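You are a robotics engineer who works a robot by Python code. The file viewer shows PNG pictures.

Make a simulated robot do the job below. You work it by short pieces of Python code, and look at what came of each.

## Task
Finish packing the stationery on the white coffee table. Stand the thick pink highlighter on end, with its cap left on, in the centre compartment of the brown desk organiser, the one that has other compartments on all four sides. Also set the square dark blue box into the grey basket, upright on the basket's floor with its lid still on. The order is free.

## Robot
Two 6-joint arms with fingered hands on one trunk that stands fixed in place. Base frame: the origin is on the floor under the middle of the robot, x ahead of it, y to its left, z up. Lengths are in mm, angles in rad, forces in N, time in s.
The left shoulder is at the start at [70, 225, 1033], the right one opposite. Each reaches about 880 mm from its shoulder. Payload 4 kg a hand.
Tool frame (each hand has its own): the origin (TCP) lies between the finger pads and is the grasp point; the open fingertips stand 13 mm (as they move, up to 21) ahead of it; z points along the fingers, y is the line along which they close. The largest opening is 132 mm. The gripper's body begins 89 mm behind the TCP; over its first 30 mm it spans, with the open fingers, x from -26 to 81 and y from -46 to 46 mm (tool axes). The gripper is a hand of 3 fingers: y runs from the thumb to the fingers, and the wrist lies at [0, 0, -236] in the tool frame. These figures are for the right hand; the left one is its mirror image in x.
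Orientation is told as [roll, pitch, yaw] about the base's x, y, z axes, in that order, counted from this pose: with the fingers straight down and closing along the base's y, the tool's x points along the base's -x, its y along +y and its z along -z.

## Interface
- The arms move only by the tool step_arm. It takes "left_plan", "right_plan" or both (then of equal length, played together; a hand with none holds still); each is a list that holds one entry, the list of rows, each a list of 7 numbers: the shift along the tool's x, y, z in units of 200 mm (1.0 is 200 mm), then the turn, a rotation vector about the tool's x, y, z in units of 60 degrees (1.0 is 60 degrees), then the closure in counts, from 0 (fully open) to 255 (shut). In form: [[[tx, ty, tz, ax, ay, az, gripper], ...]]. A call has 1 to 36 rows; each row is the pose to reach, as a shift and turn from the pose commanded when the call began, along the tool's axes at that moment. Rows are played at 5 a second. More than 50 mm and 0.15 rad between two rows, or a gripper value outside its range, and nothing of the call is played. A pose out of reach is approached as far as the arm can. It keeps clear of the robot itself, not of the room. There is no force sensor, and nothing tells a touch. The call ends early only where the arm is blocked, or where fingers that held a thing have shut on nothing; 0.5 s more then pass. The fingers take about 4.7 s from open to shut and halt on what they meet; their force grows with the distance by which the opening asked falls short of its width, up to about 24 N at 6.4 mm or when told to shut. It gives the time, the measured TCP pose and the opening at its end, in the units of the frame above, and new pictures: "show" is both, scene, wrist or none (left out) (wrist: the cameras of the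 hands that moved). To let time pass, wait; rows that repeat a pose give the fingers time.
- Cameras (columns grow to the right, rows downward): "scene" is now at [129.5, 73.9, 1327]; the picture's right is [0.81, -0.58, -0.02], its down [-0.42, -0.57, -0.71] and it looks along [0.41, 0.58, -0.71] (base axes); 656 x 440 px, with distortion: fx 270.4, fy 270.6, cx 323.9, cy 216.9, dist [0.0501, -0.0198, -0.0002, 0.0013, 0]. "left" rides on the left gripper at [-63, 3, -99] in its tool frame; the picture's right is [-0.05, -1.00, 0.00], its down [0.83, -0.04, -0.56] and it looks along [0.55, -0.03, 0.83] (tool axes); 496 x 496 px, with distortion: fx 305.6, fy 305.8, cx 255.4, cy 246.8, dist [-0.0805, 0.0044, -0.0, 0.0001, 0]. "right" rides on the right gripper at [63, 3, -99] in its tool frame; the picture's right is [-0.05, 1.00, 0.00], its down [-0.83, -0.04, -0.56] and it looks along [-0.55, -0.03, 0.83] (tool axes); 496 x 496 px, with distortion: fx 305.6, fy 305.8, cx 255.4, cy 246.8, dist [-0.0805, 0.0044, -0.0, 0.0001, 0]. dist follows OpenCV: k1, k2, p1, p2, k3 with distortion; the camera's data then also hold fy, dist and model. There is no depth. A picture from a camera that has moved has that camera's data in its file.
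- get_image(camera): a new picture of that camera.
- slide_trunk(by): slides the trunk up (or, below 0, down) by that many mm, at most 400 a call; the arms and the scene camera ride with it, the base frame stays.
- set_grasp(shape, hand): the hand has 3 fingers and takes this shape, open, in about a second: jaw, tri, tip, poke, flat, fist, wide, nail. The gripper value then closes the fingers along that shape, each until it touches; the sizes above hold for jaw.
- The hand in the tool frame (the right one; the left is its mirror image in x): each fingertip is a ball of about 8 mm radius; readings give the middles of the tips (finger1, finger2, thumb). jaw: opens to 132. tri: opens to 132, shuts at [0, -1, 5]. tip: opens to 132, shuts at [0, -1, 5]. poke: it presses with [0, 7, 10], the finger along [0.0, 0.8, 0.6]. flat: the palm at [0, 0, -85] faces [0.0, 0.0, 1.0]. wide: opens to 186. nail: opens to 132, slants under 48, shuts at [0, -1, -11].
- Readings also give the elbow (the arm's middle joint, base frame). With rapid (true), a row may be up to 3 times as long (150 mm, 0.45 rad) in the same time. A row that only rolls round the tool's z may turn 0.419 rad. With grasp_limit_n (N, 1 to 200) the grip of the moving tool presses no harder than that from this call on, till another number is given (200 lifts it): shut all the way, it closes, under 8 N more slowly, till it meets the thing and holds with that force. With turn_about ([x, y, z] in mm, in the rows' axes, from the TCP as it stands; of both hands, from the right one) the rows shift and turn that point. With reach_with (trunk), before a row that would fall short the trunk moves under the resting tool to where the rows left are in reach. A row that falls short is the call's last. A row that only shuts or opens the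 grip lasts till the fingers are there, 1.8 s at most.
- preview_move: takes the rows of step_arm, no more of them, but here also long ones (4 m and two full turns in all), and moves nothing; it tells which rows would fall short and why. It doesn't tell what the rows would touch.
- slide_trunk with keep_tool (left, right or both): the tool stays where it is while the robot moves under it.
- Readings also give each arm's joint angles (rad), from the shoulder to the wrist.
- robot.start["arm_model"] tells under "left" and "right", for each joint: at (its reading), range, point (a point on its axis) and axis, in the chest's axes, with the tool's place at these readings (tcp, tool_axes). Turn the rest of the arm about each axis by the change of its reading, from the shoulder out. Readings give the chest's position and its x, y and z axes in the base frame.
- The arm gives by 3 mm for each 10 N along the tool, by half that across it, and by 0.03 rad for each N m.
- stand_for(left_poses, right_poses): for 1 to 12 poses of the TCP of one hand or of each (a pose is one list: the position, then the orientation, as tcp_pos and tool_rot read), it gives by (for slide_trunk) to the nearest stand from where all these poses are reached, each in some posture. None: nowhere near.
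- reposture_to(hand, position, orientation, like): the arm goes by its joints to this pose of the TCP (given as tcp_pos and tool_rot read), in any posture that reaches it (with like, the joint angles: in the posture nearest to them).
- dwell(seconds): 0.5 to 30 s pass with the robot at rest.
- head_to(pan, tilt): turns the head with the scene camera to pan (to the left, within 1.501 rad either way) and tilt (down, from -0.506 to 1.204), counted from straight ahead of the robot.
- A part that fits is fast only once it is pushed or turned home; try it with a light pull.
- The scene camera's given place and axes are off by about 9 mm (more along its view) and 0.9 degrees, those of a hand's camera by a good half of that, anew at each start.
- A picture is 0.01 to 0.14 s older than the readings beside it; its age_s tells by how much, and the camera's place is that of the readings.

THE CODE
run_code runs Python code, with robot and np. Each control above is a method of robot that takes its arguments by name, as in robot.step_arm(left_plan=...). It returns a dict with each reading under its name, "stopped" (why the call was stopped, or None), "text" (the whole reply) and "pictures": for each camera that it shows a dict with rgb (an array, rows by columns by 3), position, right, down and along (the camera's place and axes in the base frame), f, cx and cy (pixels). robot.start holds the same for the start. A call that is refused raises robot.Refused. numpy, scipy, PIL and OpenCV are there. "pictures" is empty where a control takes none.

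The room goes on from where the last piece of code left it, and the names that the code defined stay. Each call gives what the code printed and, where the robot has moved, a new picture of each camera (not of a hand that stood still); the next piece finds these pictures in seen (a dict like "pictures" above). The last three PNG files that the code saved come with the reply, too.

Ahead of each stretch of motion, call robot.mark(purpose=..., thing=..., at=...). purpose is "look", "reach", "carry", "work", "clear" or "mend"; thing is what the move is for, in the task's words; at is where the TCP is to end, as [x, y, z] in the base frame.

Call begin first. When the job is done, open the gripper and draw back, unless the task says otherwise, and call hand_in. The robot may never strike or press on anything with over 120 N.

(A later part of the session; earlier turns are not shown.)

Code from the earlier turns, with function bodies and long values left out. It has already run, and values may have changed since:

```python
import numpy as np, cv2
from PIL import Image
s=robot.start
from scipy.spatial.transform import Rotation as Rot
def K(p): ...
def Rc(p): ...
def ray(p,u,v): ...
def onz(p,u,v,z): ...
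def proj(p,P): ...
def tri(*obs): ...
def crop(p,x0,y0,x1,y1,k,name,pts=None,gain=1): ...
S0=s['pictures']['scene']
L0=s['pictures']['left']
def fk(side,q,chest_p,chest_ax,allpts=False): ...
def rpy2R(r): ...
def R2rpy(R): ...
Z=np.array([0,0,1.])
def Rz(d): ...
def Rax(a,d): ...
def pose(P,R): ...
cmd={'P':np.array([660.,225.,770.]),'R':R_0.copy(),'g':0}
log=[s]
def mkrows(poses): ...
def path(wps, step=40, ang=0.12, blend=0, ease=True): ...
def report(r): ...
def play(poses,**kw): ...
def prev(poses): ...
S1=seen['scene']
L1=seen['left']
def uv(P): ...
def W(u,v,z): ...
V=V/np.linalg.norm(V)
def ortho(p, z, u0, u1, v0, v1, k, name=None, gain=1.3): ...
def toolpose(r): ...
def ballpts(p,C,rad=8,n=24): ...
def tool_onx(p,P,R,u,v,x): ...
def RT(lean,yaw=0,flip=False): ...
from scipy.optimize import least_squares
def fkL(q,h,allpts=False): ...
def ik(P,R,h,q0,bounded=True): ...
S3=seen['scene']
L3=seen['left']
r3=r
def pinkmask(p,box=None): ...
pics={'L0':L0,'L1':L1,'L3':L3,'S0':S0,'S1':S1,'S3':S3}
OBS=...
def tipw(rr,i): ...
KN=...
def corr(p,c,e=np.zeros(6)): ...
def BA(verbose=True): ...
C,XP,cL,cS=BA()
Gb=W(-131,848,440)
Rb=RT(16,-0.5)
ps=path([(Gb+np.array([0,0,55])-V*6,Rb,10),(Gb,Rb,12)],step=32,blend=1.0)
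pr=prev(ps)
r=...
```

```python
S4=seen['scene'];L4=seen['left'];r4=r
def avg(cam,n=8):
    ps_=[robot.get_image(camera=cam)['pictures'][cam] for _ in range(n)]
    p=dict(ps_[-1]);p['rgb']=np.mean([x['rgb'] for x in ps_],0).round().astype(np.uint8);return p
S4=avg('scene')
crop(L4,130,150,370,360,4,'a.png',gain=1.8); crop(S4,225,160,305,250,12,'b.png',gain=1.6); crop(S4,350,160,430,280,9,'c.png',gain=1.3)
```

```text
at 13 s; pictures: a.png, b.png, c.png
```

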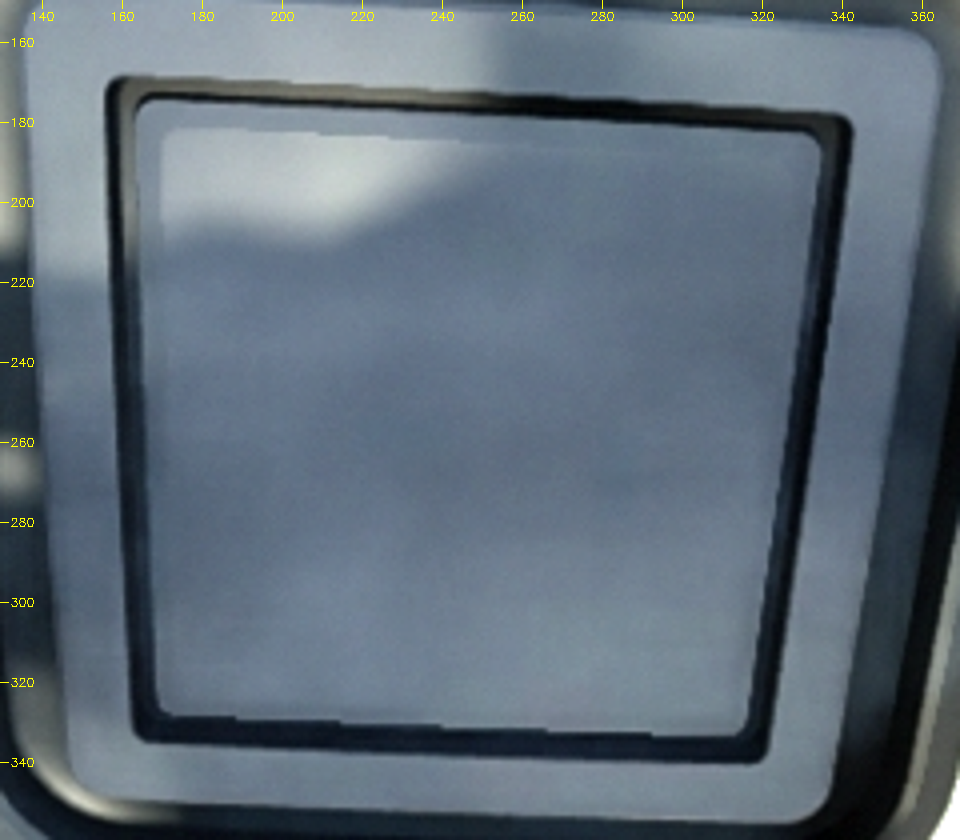

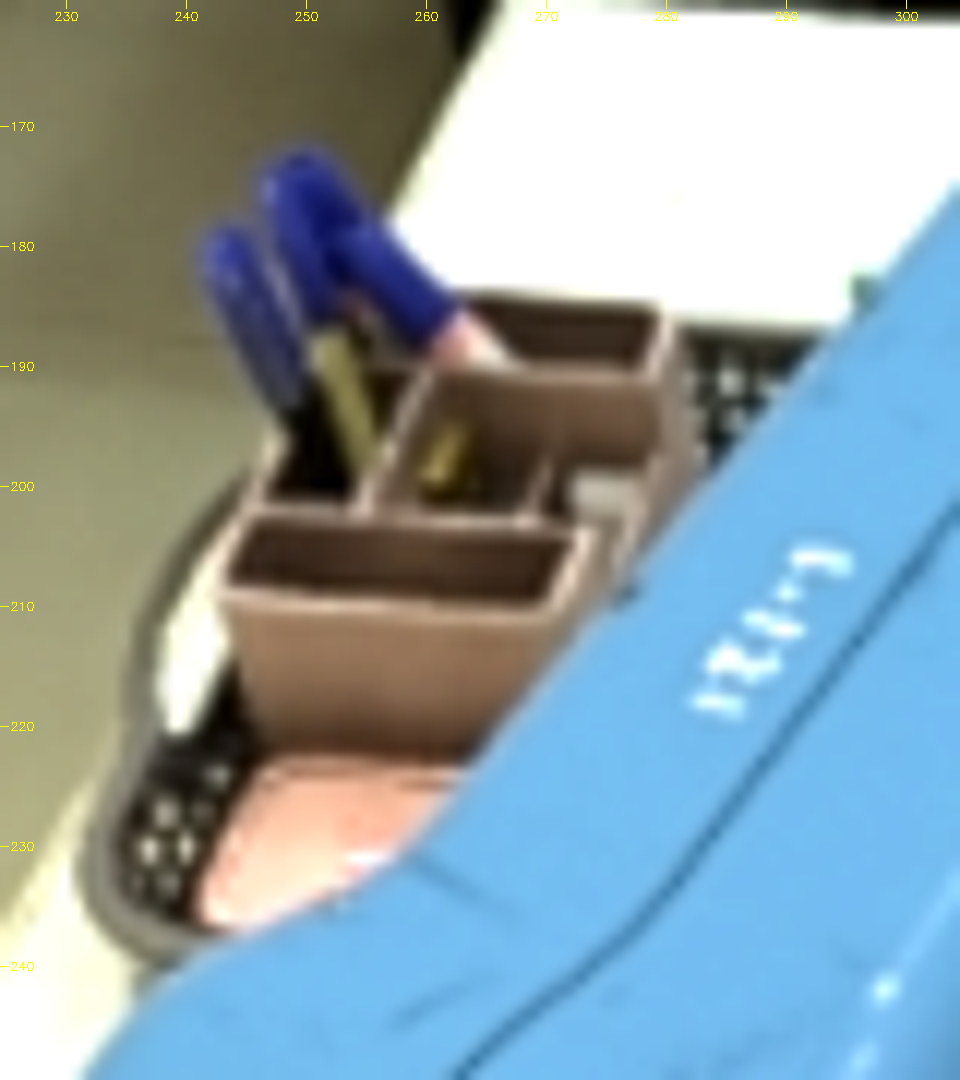

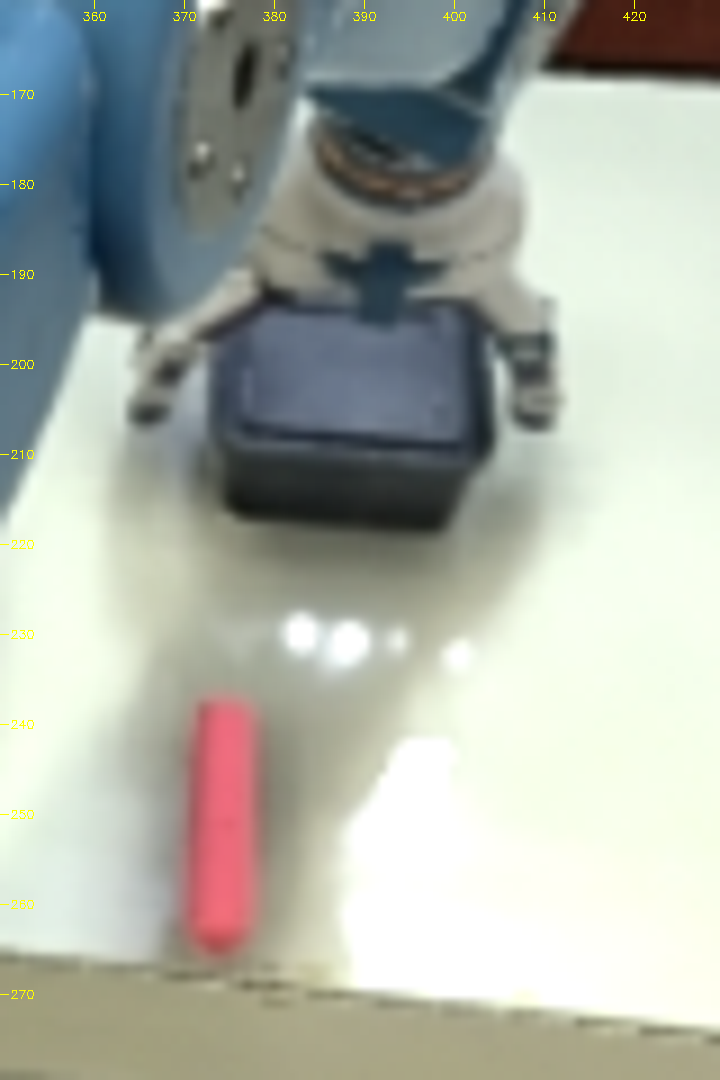

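```python
pics.update({'L4':L4,'S4':S4})
for n,v in {'c4':(160,171.5),'c1':(339,180.5),'c2':(319,337),'c3':(166,331.8)}.items(): OBS[n]['L4']=v
OBS.update({'o1':{'S4':(242.8,209.1),'L1':(113.3,345.5)},'o2':{'S4':(270.3,210.6),'L1':(137.5,319.5)},'o3':{'S4':(273.7,203.2),'L1':(120.8,310)},'o4':{'S4':(245.3,201.8),'L1':(96.5,337.5)},'o5':{'S4':(254.9,202.3),'L1':(103.3,329)}})
KN+=[('S4',tipw(r4,2),(408.9,205.0)),('S4',tipw(r4,1),(366,204.6))]
C,XP,cL,cS=BA()
ortho(C['L4'],XP['c2'][2],-220,-40,760,920,5,'a.png',1.5)
print([uv(tipw(r4,i)) for i in range(3)])
```

```text
cost 18.3973142731638 L [ 6.744 -1.744 -5.106  0.264 -0.002 -0.06 ] [1.76  1.975 2.357 0.207 0.213 0.217] S [-4.278 -4.113 -3.414 -0.214 -0.455  0.606]
c1 [-161.8  875.9  453.5] [1.5 1.7 2.8] {'L0': 0.2, 'L1': 0.3, 'L3': 0.1, 'L4': 0.0}
c2 [-161.5  813.9  453.5] [1.5 1.6 2.8] {'L0': 0.3, 'L1': 0.2, 'L3': 0.4, 'L4': 0.1}
c3 [-100.2  814.7  453.9] [1.5 1.6 2.7] {'L0': 0.3, 'L1': 0.4, 'L3': 0.3, 'L4': 0.0}
c4 [-101.1  876.6  453.7] [1.5 1.7 3. ] {'L1': 0.8, 'L3': 0.4, 'L4': 0.1}
cc [-131.2  845.1  453.7] [1.5 1.7 3.3] {'L1': 0.3, 'L3': 0.3, 'S3': 0.3, 'S1': 0.2}
hc [-88.7 650.2 423.7] [1.6 1.6 3. ] {'L0': 0.5, 'L1': 0.6, 'L3': 0.4, 'S1': 0.3, 'S3': 0.6}
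we [104.8 913.9 404.6] [ 2.7  6.5 10.1] {'L3': 0.1, 'L1': 0.2}
j1 [ 21.6 790.1 459.5] [1.6 1.8 3.6] {'L3': 0.3, 'L1': 0.4, 'S3': 0.2}
j2 [ 23.7 686.4 456.8] [ 6.7  1.7 12.1] {'L3': 0.3, 'L1': 0.5}
spot [-117.1  599.8  406.8] [1.9 1.7 3.6] {'L3': 0.7, 'L0': 0.9, 'L1': 2.1}
pt [ 72.4 944.  412.3] [1.9 3.1 4.8] {'L1': 0.2, 'S3': 0.3, 'S1': 0.2}
pc [216.9 950.2 413.5] [2.4 4.3 5.2] {'L1': 0.1, 'S3': 0.2}
tc [-667.7  599.5  404.5] [13.7  3.5 13.6] {'S1': 0.2, 'S3': 0.2}
o1 [321.2 705.3 498.7] [3.3 3.2 4. ] {'S4': 0.4, 'L1': 0.2}
o2 [233.  707.  498.7] [2.8 2.6 3.8] {'S4': 0.0, 'L1': 0.0}
o3 [230.2 738.  500.8] [2.8 2.7 3.8] {'S4': 0.3, 'L1': 0.1}
o4 [323.6 736.9 498.4] [3.3 3.3 4.1] {'S4': 0.2, 'L1': 0.1}
o5 [292.7 738.2 499.5] [3.1 3.1 4. ] {'S4': 0.2, 'L1': 0.1}
[array([ 0. , -0.7]), array([ 0.1, -0.3]), array([ 0.1, -0.7]), array([ 0.2, -0. ]), array([0.4, 0.6]), array([ 0.4, -0.3]), array([0.2, 0.1])]
[array([-58.541, 862.448, 440.063]), array([-59.3  , 838.762, 433.751]), array([-202.216,  849.773,  438.57 ])]
at 13 s; pictures: a.png
```

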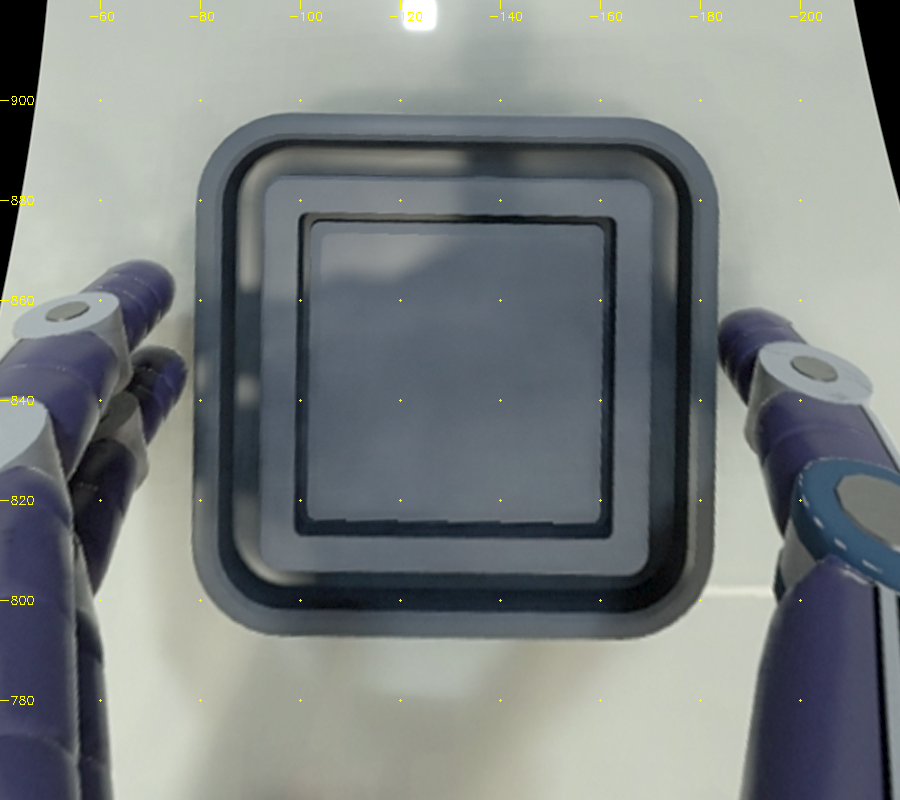

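```python
r=play([(cmd['P'],cmd['R'],255)],grasp_limit_n=14)
```

```text
t 15.1 stopped None tcp [685.4 516.9 441.7] err [-0.348  1.134  1.7  ] rot err deg [-0.286 -0.104 -0.159] w 93.3
 q [1.841, 0.45, 0.0, 0.785, -0.283, -0.766, 2.087] tips [[-12.5, 53.6, 5.2], [12.1, 52.9, 5.3], [-0.1, -57.4, 3.7]] elbow [362.8, 367.3, 817.3] chest [15.7, -0.5, 767.7]
at 15 s; pictures: scene, left
```

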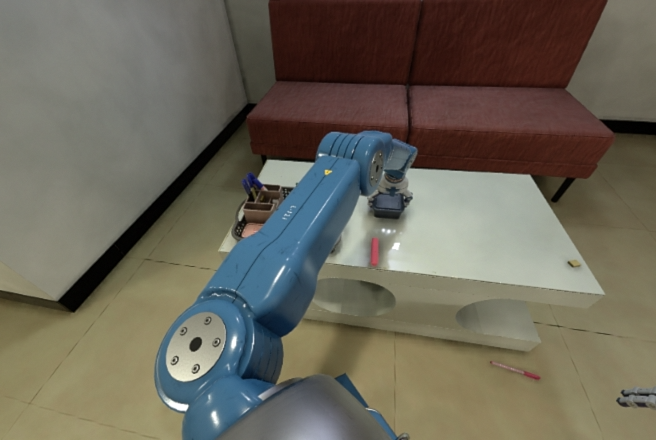

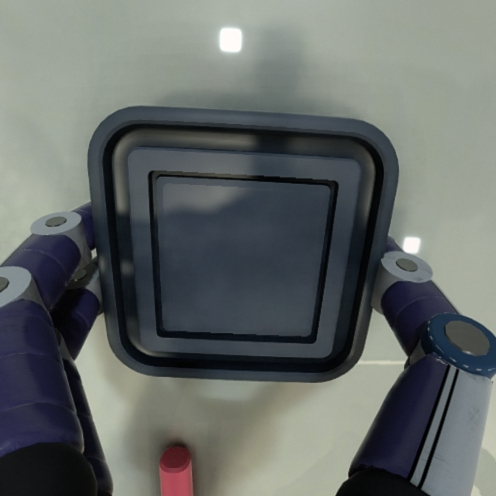

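```python
L5=seen['left'];r5=r
Pb=W(113,806,443)
robot.mark(purpose="carry",thing="square dark blue box",at=[float(x) for x in Pb])
r=play([(Gb+Z*d,Rb,255) for d in (4,12,24)])
S6=avg('scene');crop(S6,350,160,430,280,9,'c.png',gain=1.3)
```

```text
t 16.2 stopped None tcp [683.5 517.7 464.3] err [-2.248  1.934  0.3  ] rot err deg [-0.286 -0.104 -0.159] w 93.2
 q [1.908, 0.457, 0.0, 0.827, -0.318, -0.787, 2.103] tips [[-12.1, 54.4, 5.5], [12.1, 52.9, 5.3], [-0.2, -58.2, 4.8]] elbow [351.6, 365.5, 833.1] chest [15.8, -0.5, 767.6]
at 16 s; pictures: scene, left, c.png
```

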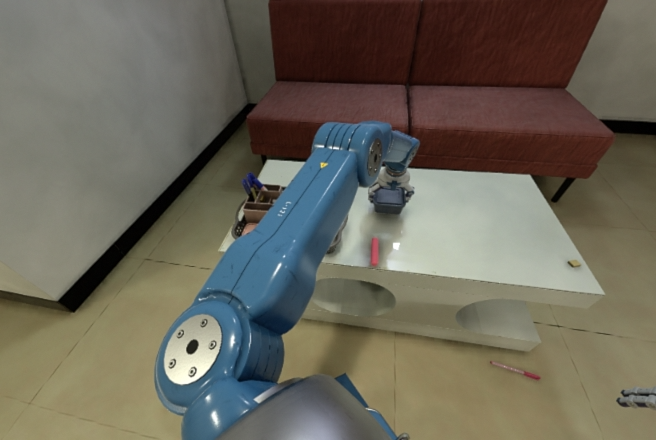

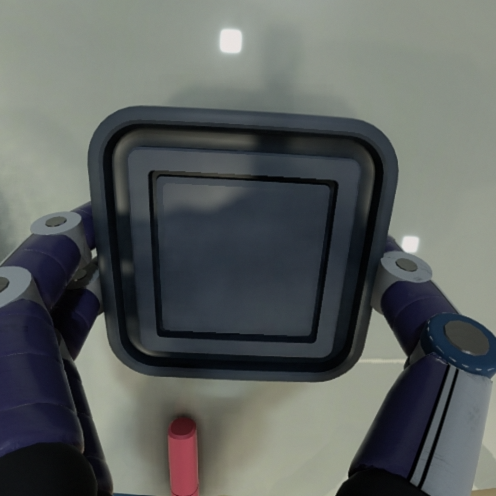

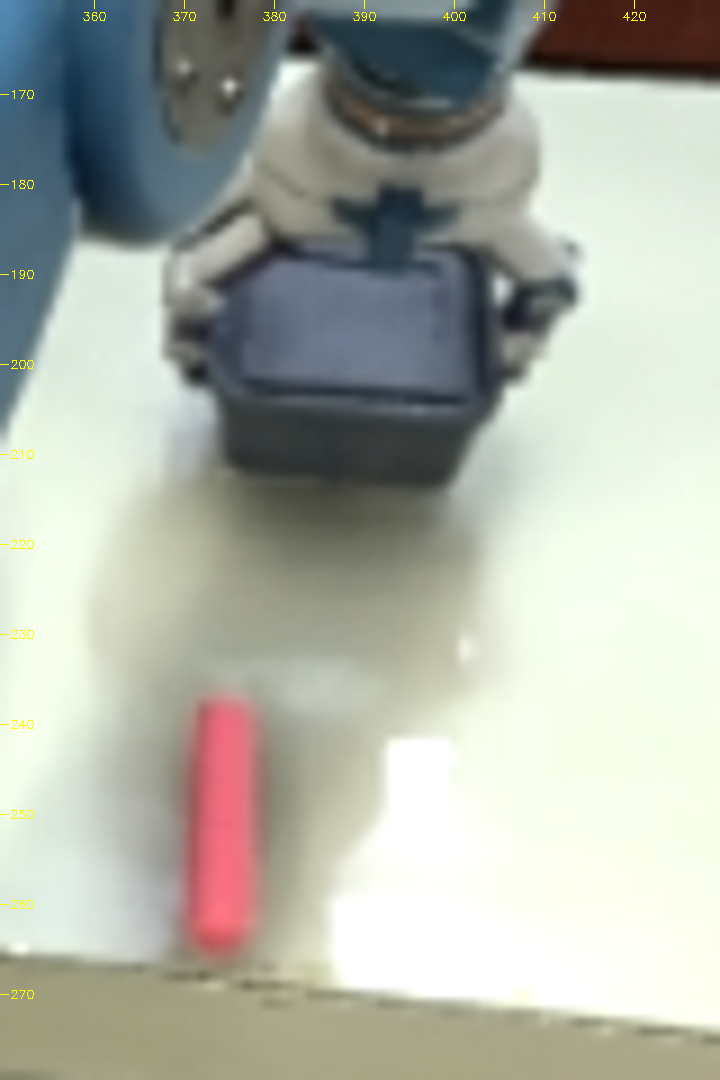

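```python
L6=seen['left'];r6=r
a=ortho(C['L1'],413,-10,300,600,900,2,None,1.6);b=ortho(C['L1'],459,-10,300,600,900,2,None,1.6)
c=ortho(C['L3'],413,-10,300,600,900,2,None,1.6);d=ortho(C['S3'],459,-10,300,600,900,2,None,1.6)
Image.fromarray(np.vstack([np.hstack([a,b]),np.hstack([c,d])])).save('a.png')
Rp=RT(16,0)
ps=path([(W(-125,842,522),Rb,255),(W(116,808,520),Rp,255)],step=28,blend=1.2)
pr=prev(ps)
q=r['left_joint angles']
for P_,R_,g in ps: q,e=ik(P_,R_,768,q);print(uv(P_).round(),q,round(e,1))
```

```text
13 rows: every row is in reach
left fingertips at the last pose, as now bent (base frame): [[449.0, 709.0, 518.0], [435.0, 691.0, 512.0], [522.0, 621.0, 516.0]]
[-130.  847.  474.] [ 1.9    0.446  0.     0.784 -0.309 -0.825  2.099] 0.0
[-127.  845.  495.] [ 1.964  0.455  0.     0.833 -0.344 -0.837  2.113] 0.0
[-117.  842.  513.] [ 2.037  0.48   0.     0.905 -0.394 -0.835  2.127] 0.0
[-98. 838. 521.] [ 2.106  0.523  0.     0.988 -0.459 -0.815  2.143] 0.0
[-73. 835. 522.] [ 2.17   0.585  0.     1.075 -0.543 -0.785  2.163] 0.0
[-47. 831. 521.] [ 2.232  0.654  0.     1.151 -0.636 -0.765  2.186] 0.0
[-20. 827. 521.] [ 2.294  0.729  0.     1.214 -0.738 -0.759  2.211] 0.0
[  6. 824. 521.] [ 2.36   0.81   0.     1.268 -0.847 -0.766  2.236] 0.0
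[ 32. 820. 521.] [ 2.43   0.899  0.     1.313 -0.963 -0.788  2.258] 0.0
[ 58. 816. 520.] [ 2.511  0.997  0.     1.349 -1.086 -0.828  2.276] 0.0
[ 85. 812. 520.] [ 2.609  1.109  0.     1.378 -1.219 -0.891  2.285] 0.0
[106. 809. 520.] [ 2.71   1.216  0.     1.395 -1.34  -0.966  2.284] 0.0
[116. 808. 520.] [ 2.775  1.28   0.     1.402 -1.411 -1.018  2.28 ] 0.0
at 16 s; pictures: scene, a.png
```

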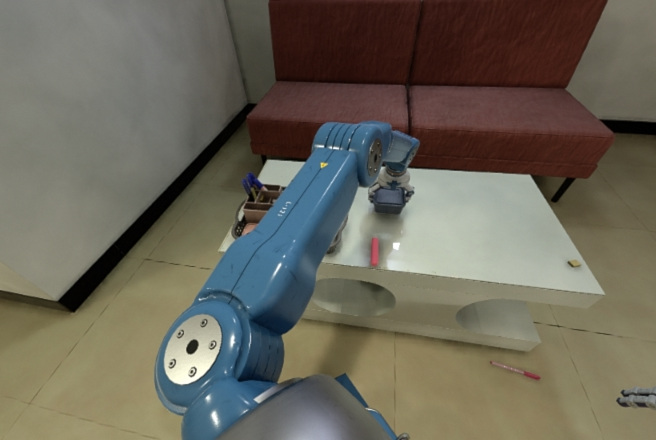

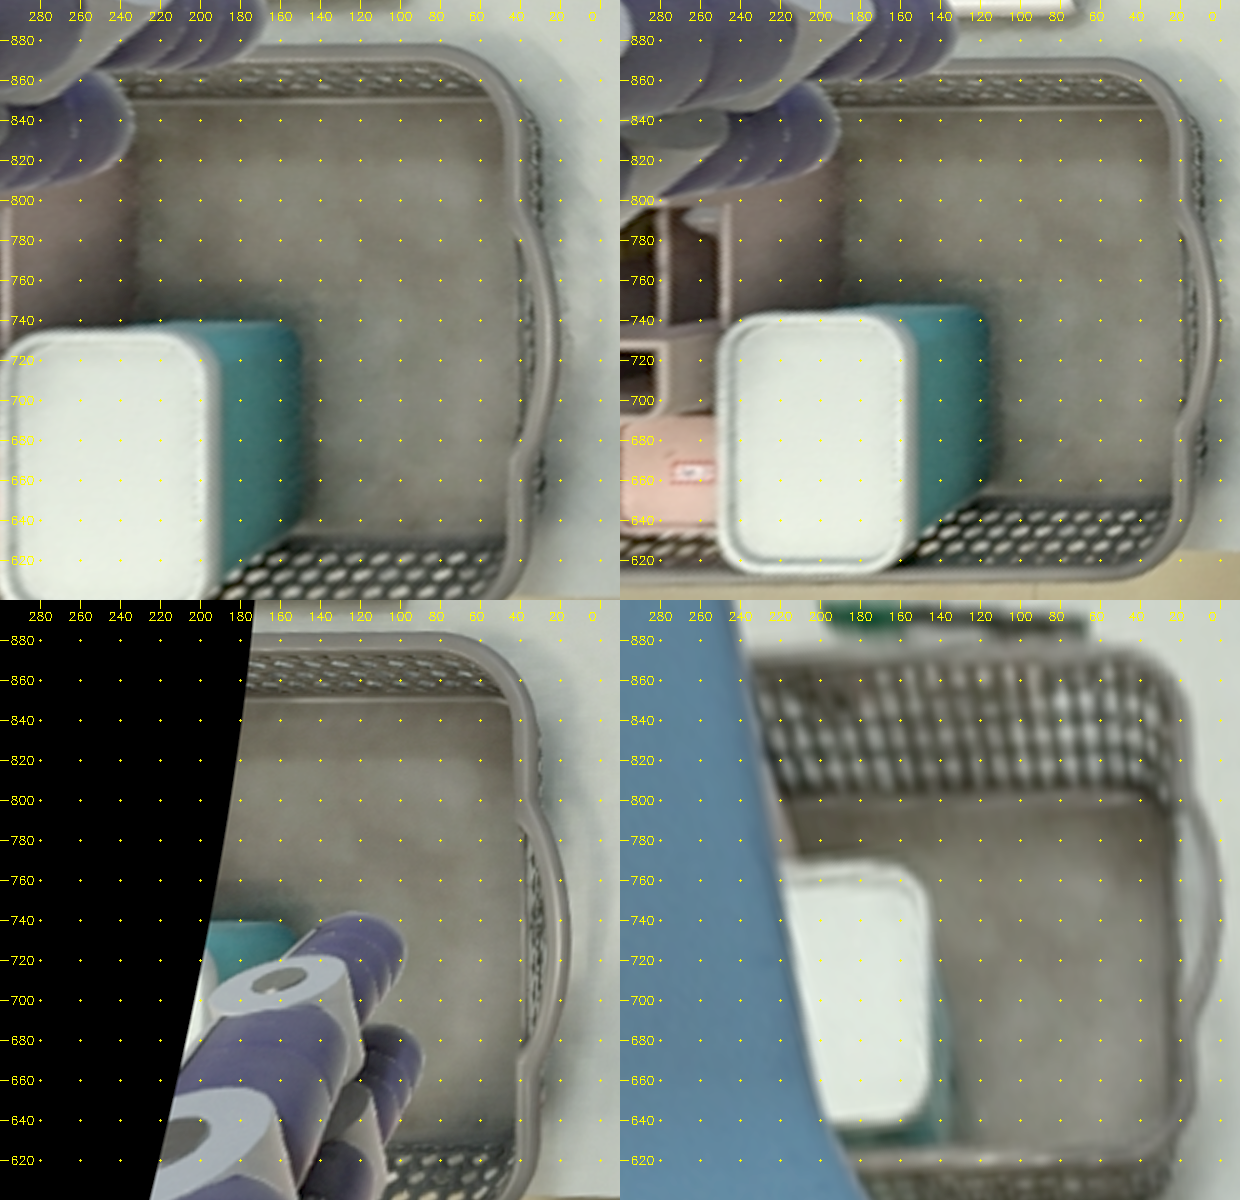

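```python
Pb=W(109,806,443)
robot.mark(purpose="carry",thing="square dark blue box",at=[float(x) for x in Pb])
ps=path([(W(-125,842,522),Rb,255),(W(109,806,518),Rp,255)],step=28,blend=1.2)
r=play(ps)
L7=avg('left',4);S7=avg('scene');r7=r
print(uv(r['left_tcp_pos']))
crop(L7,0,0,496,496,2,'a.png',gain=1.4);crop(S7,270,130,380,270,8,'c.png',gain=1.3)
```

```text
t 19.5 stopped None tcp [483.9 654.9 518.5] err [-0.678  1.676  0.5  ] rot err deg [-0.146  0.527  0.071] w 93.2
 q [2.796, 1.297, 0.0, 1.424, -1.44, -1.04, 2.302] tips [[-12.1, 54.4, 5.5], [12.1, 52.9, 5.3], [0.4, -57.2, 4.0]] elbow [130.9, 536.6, 839.6] chest [15.5, -0.5, 767.6]
[110.656 806.727 518.5  ]
at 20 s; pictures: scene, left, a.png, c.png
```

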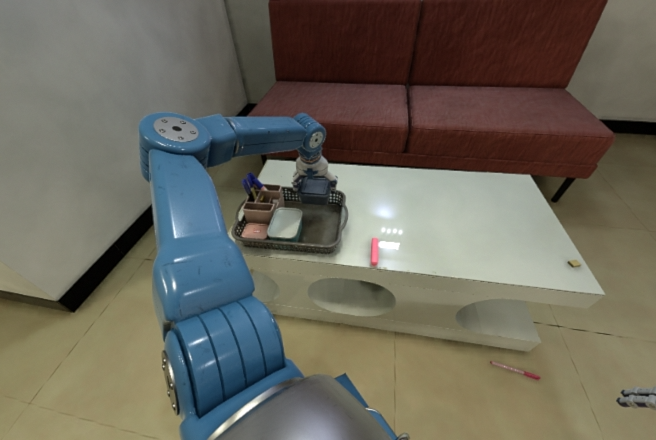

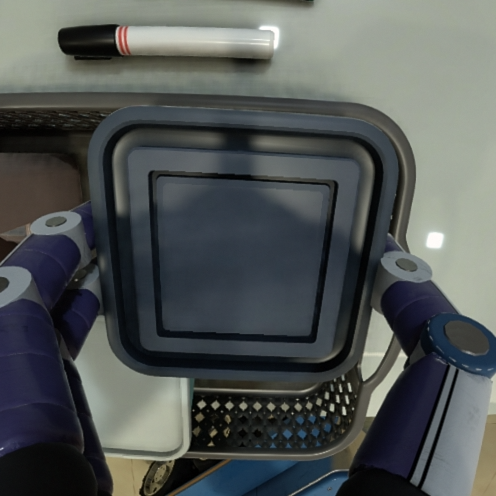

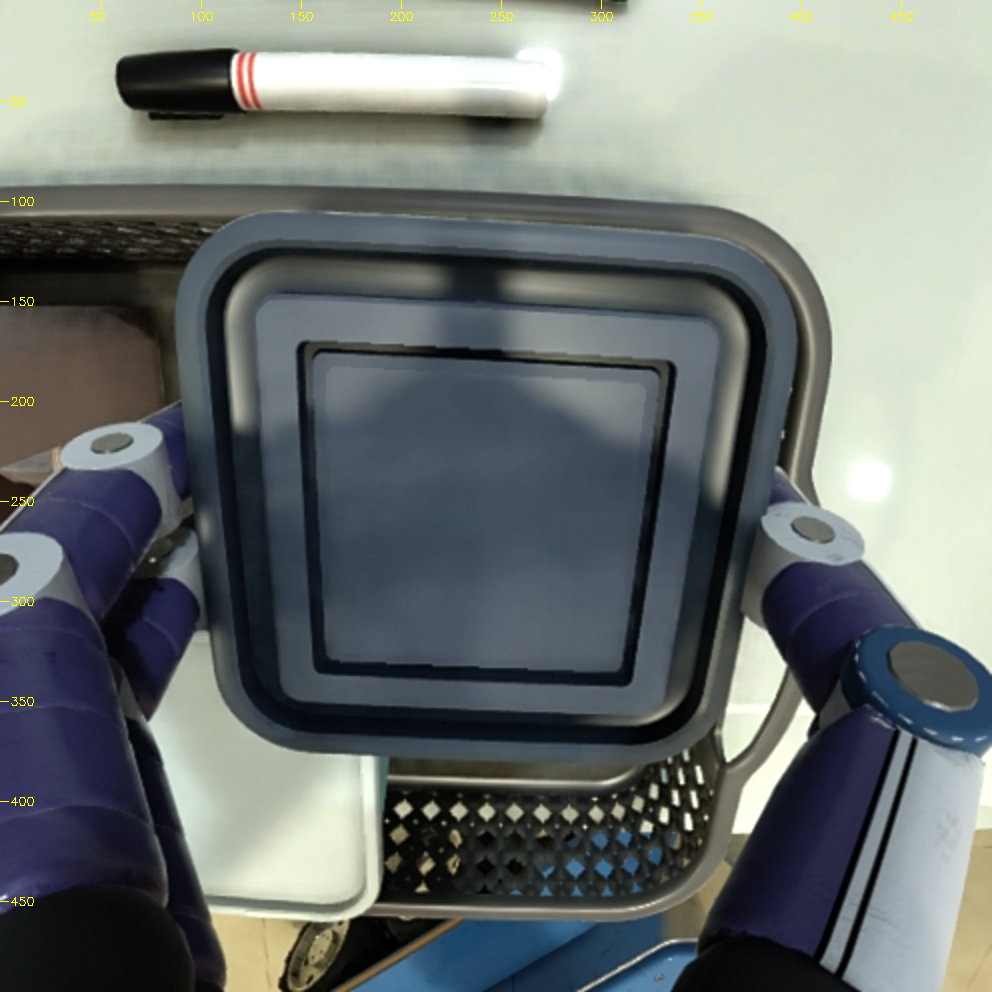

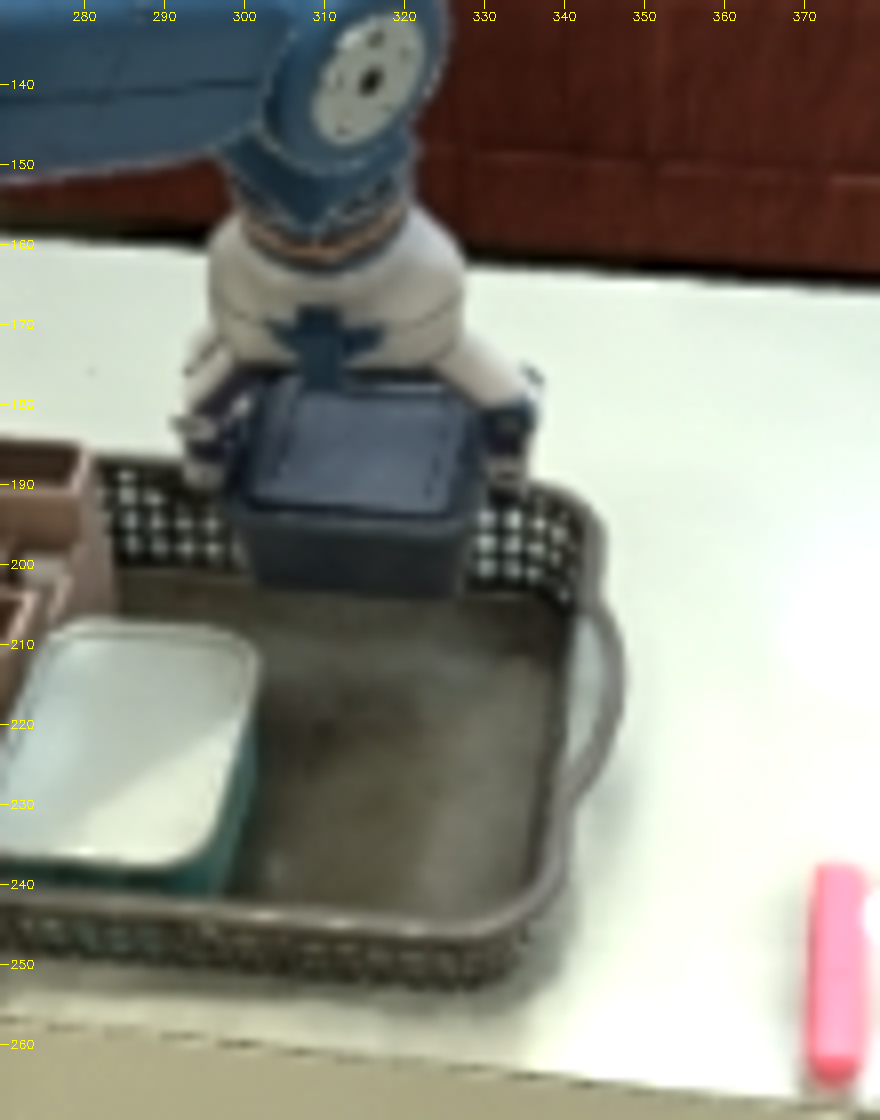

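```python
c7=corr(L7,cL);s7=corr(S7,cS)
a=ortho(c7,530,-10,300,600,900,2,None,1.6);b=ortho(c7,459,-10,300,600,900,2,None,1.6)
c=ortho(c7,477,-10,300,600,900,2,None,1.6);d=ortho(s7,477,-10,300,600,900,2,None,1.6)
Image.fromarray(np.vstack([np.hstack([a,b]),np.hstack([c,d])])).save('a.png')
print(uv(tri((c7,361,381.5),(C['L3'],133.5,258.8),(C['L1'],232.5,230.8))[0]))
# basket near floor edge and far floor edge seen from several views, for floor height
for z in (408,412,416,420): print(z,uv(onz(c7,250,388,z))[1],uv(onz(C['L3'],110,288,z))[1],uv(onz(C['L3'],60,93,z))[1],uv(onz(C['S3'],320,203.8,z))[1])
# marker axis height
print(uv(tri((c7,271,43,),(C['L3'],64.5,27.8),(C['L1'],80,157.8))[0]))
```

```text
[ 20.962 688.819 462.187]
408 631.5955890461759 628.55839265848 849.6570011505099 852.1843680967969
412 635.3312143851763 630.5365739988487 849.0324550200179 847.8613116643795
416 639.0668397241767 632.5147553392175 848.407908889526 843.538255231962
420 642.8024650631771 634.4929366795861 847.783362759034 839.2151987995447
[ 98.181 910.736 415.701]
at 20 s; pictures: a.png
```

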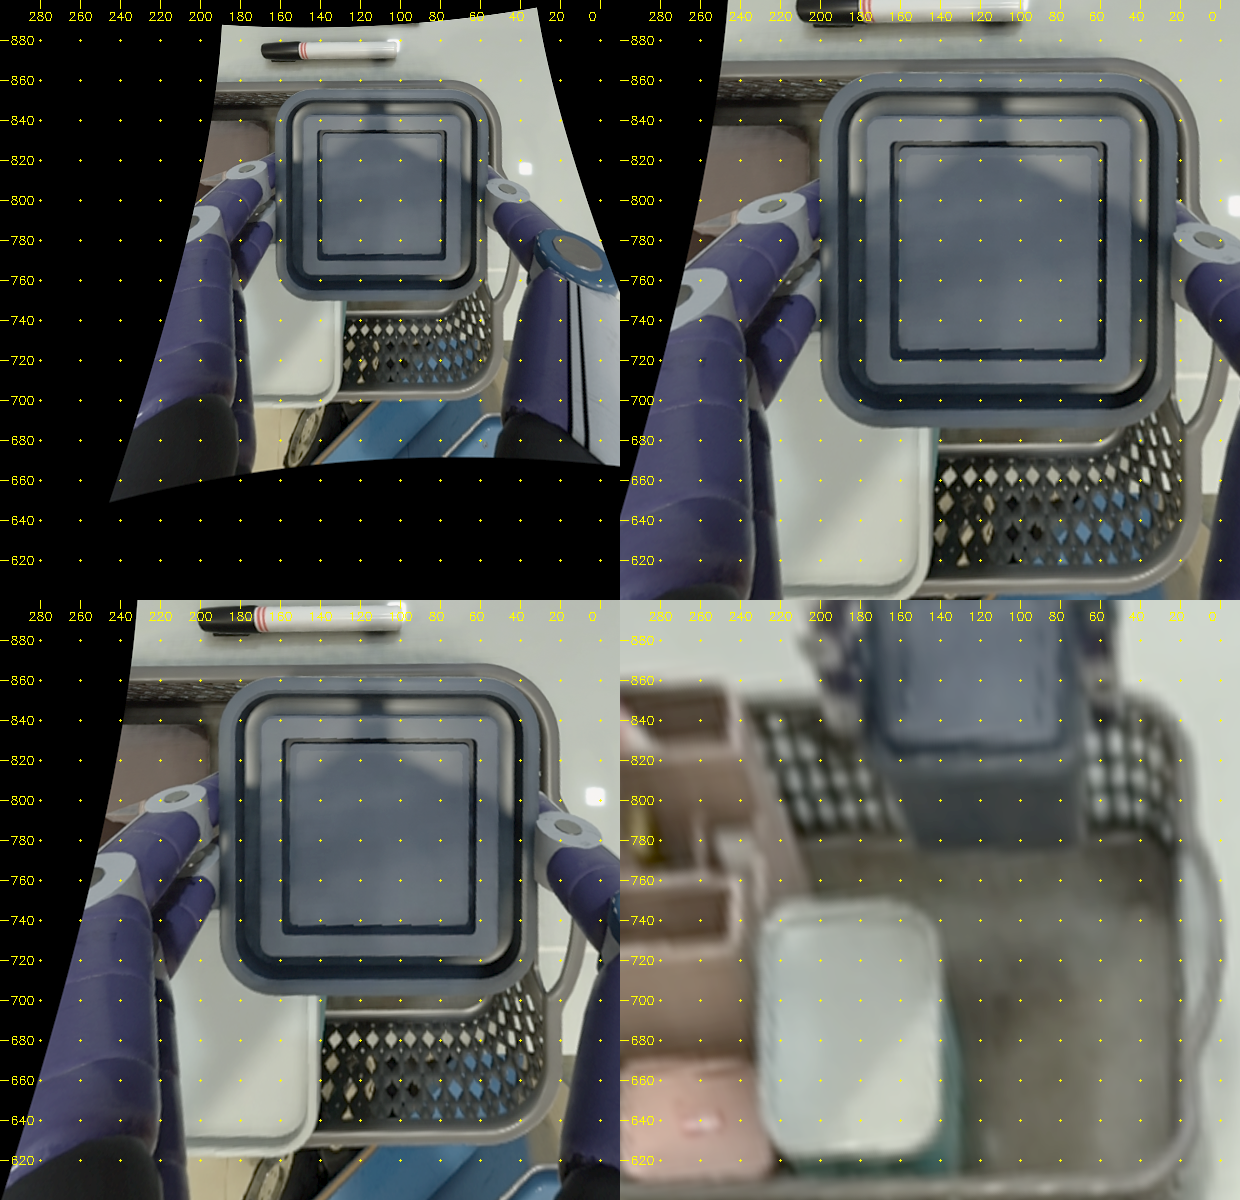

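```python
Pb=W(108.5,806.5,441.5)
robot.mark(purpose="carry",thing="square dark blue box",at=[float(x) for x in Pb])
r=play([(W(108.5,806.5,z),Rp,255) for z in (511,498,484,470,458,449,444,441.5)])
L8=avg('left',4);S8=avg('scene');r8=r
print(uv(r['left_tcp_pos']))
crop(L8,0,0,496,496,2,'a.png',gain=1.4);crop(S8,270,130,380,270,8,'c.png',gain=1.3)
```

```text
t 21.4 stopped None tcp [485.3 654.3 442.4] err [0.015 1.067 0.9  ] rot err deg [-0.141  0.369  0.04 ] w 93.2
 q [2.464, 1.189, 0.0, 1.377, -1.278, -0.744, 2.299] tips [[-12.1, 54.4, 5.5], [12.1, 52.9, 5.3], [0.4, -57.2, 4.0]] elbow [165.2, 523.5, 843.5] chest [15.4, -0.7, 767.7]
[109.234 807.275 442.4  ]
at 21 s; pictures: scene, left, a.png, c.png
```

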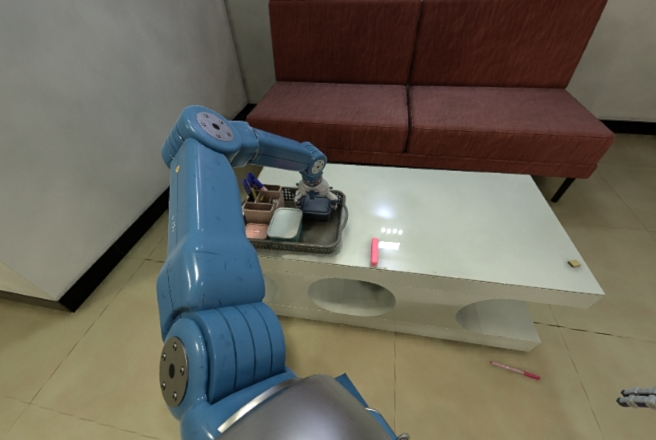

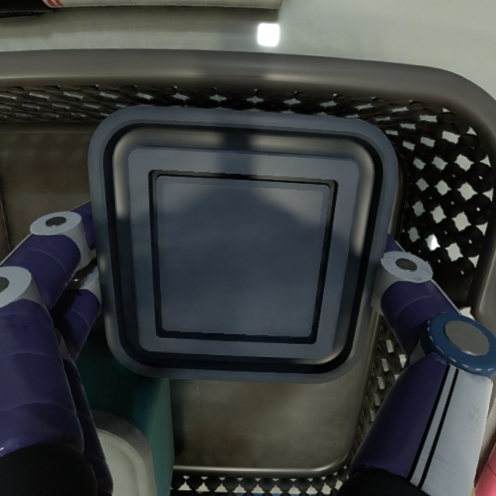

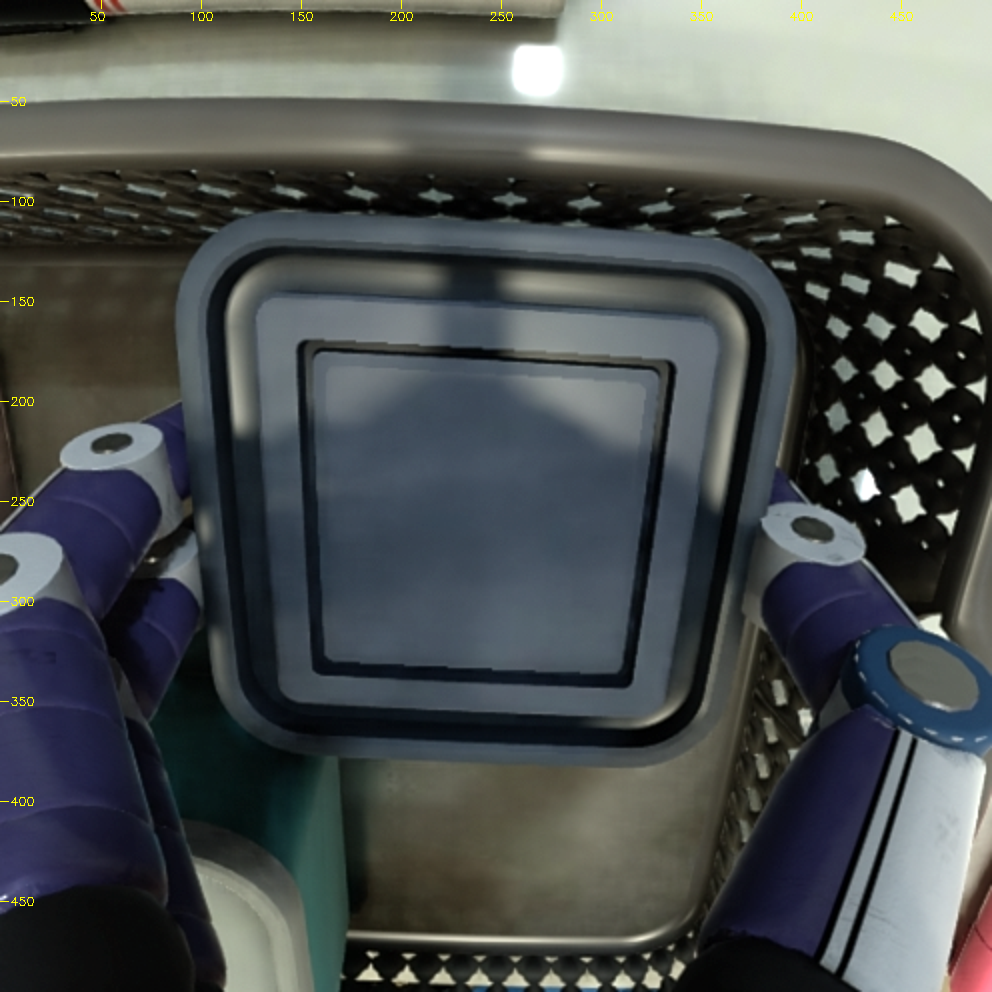

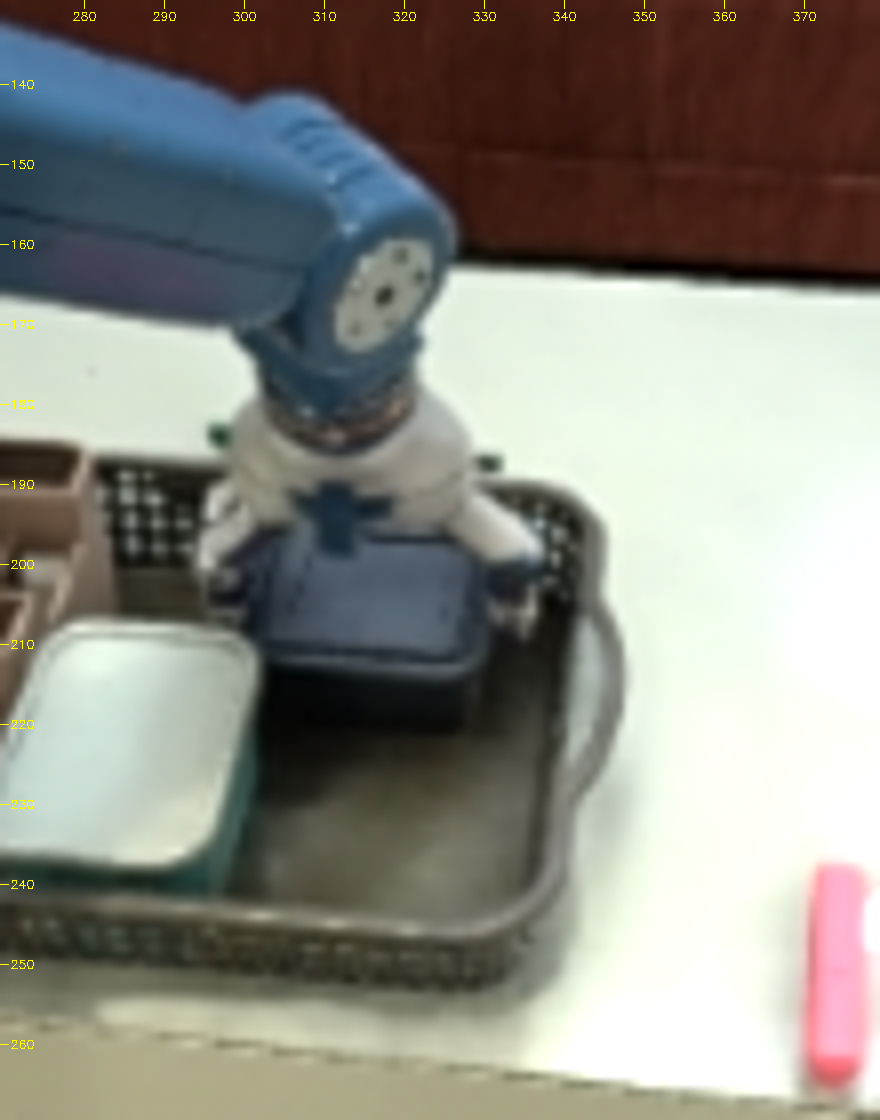

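```python
robot.mark(purpose="clear",thing="square dark blue box",at=[float(x) for x in W(108.5,806.5,520)])
r=play([(cmd['P'],cmd['R'],30)])
L9=avg('left',4);S9=avg('scene',12);r9=r
S79=dict(S7);S79['rgb']=np.mean([S7['rgb'],S8['rgb'],S9['rgb']],0).round().astype(np.uint8)
crop(S7,232,165,302,240,14,'a.png',gain=1.7)
crop(L1,65,265,150,355,12,'b.png',gain=2)
a=ortho(s7,499.5,190,370,680,900,3.5,None,1.6);b=ortho(C['L1'],499.5,190,370,680,900,3.5,None,1.6)
Image.fromarray(np.hstack([a,b])).save('c.png')
```

```text
t 22.8 stopped None tcp [484.4 655.7 442.8] err [-0.885  2.467  1.3  ] rot err deg [-0.146  0.527  0.071] w 116.6
 q [2.464, 1.19, 0.0, 1.377, -1.279, -0.744, 2.299] tips [[-12.0, 66.5, 4.9], [12.3, 66.2, 6.4], [-0.7, -67.3, 4.0]] elbow [172.4, 524.2, 845.2] chest [15.5, -0.5, 767.7]
at 23 s; pictures: scene, left, a.png, b.png, c.png
```

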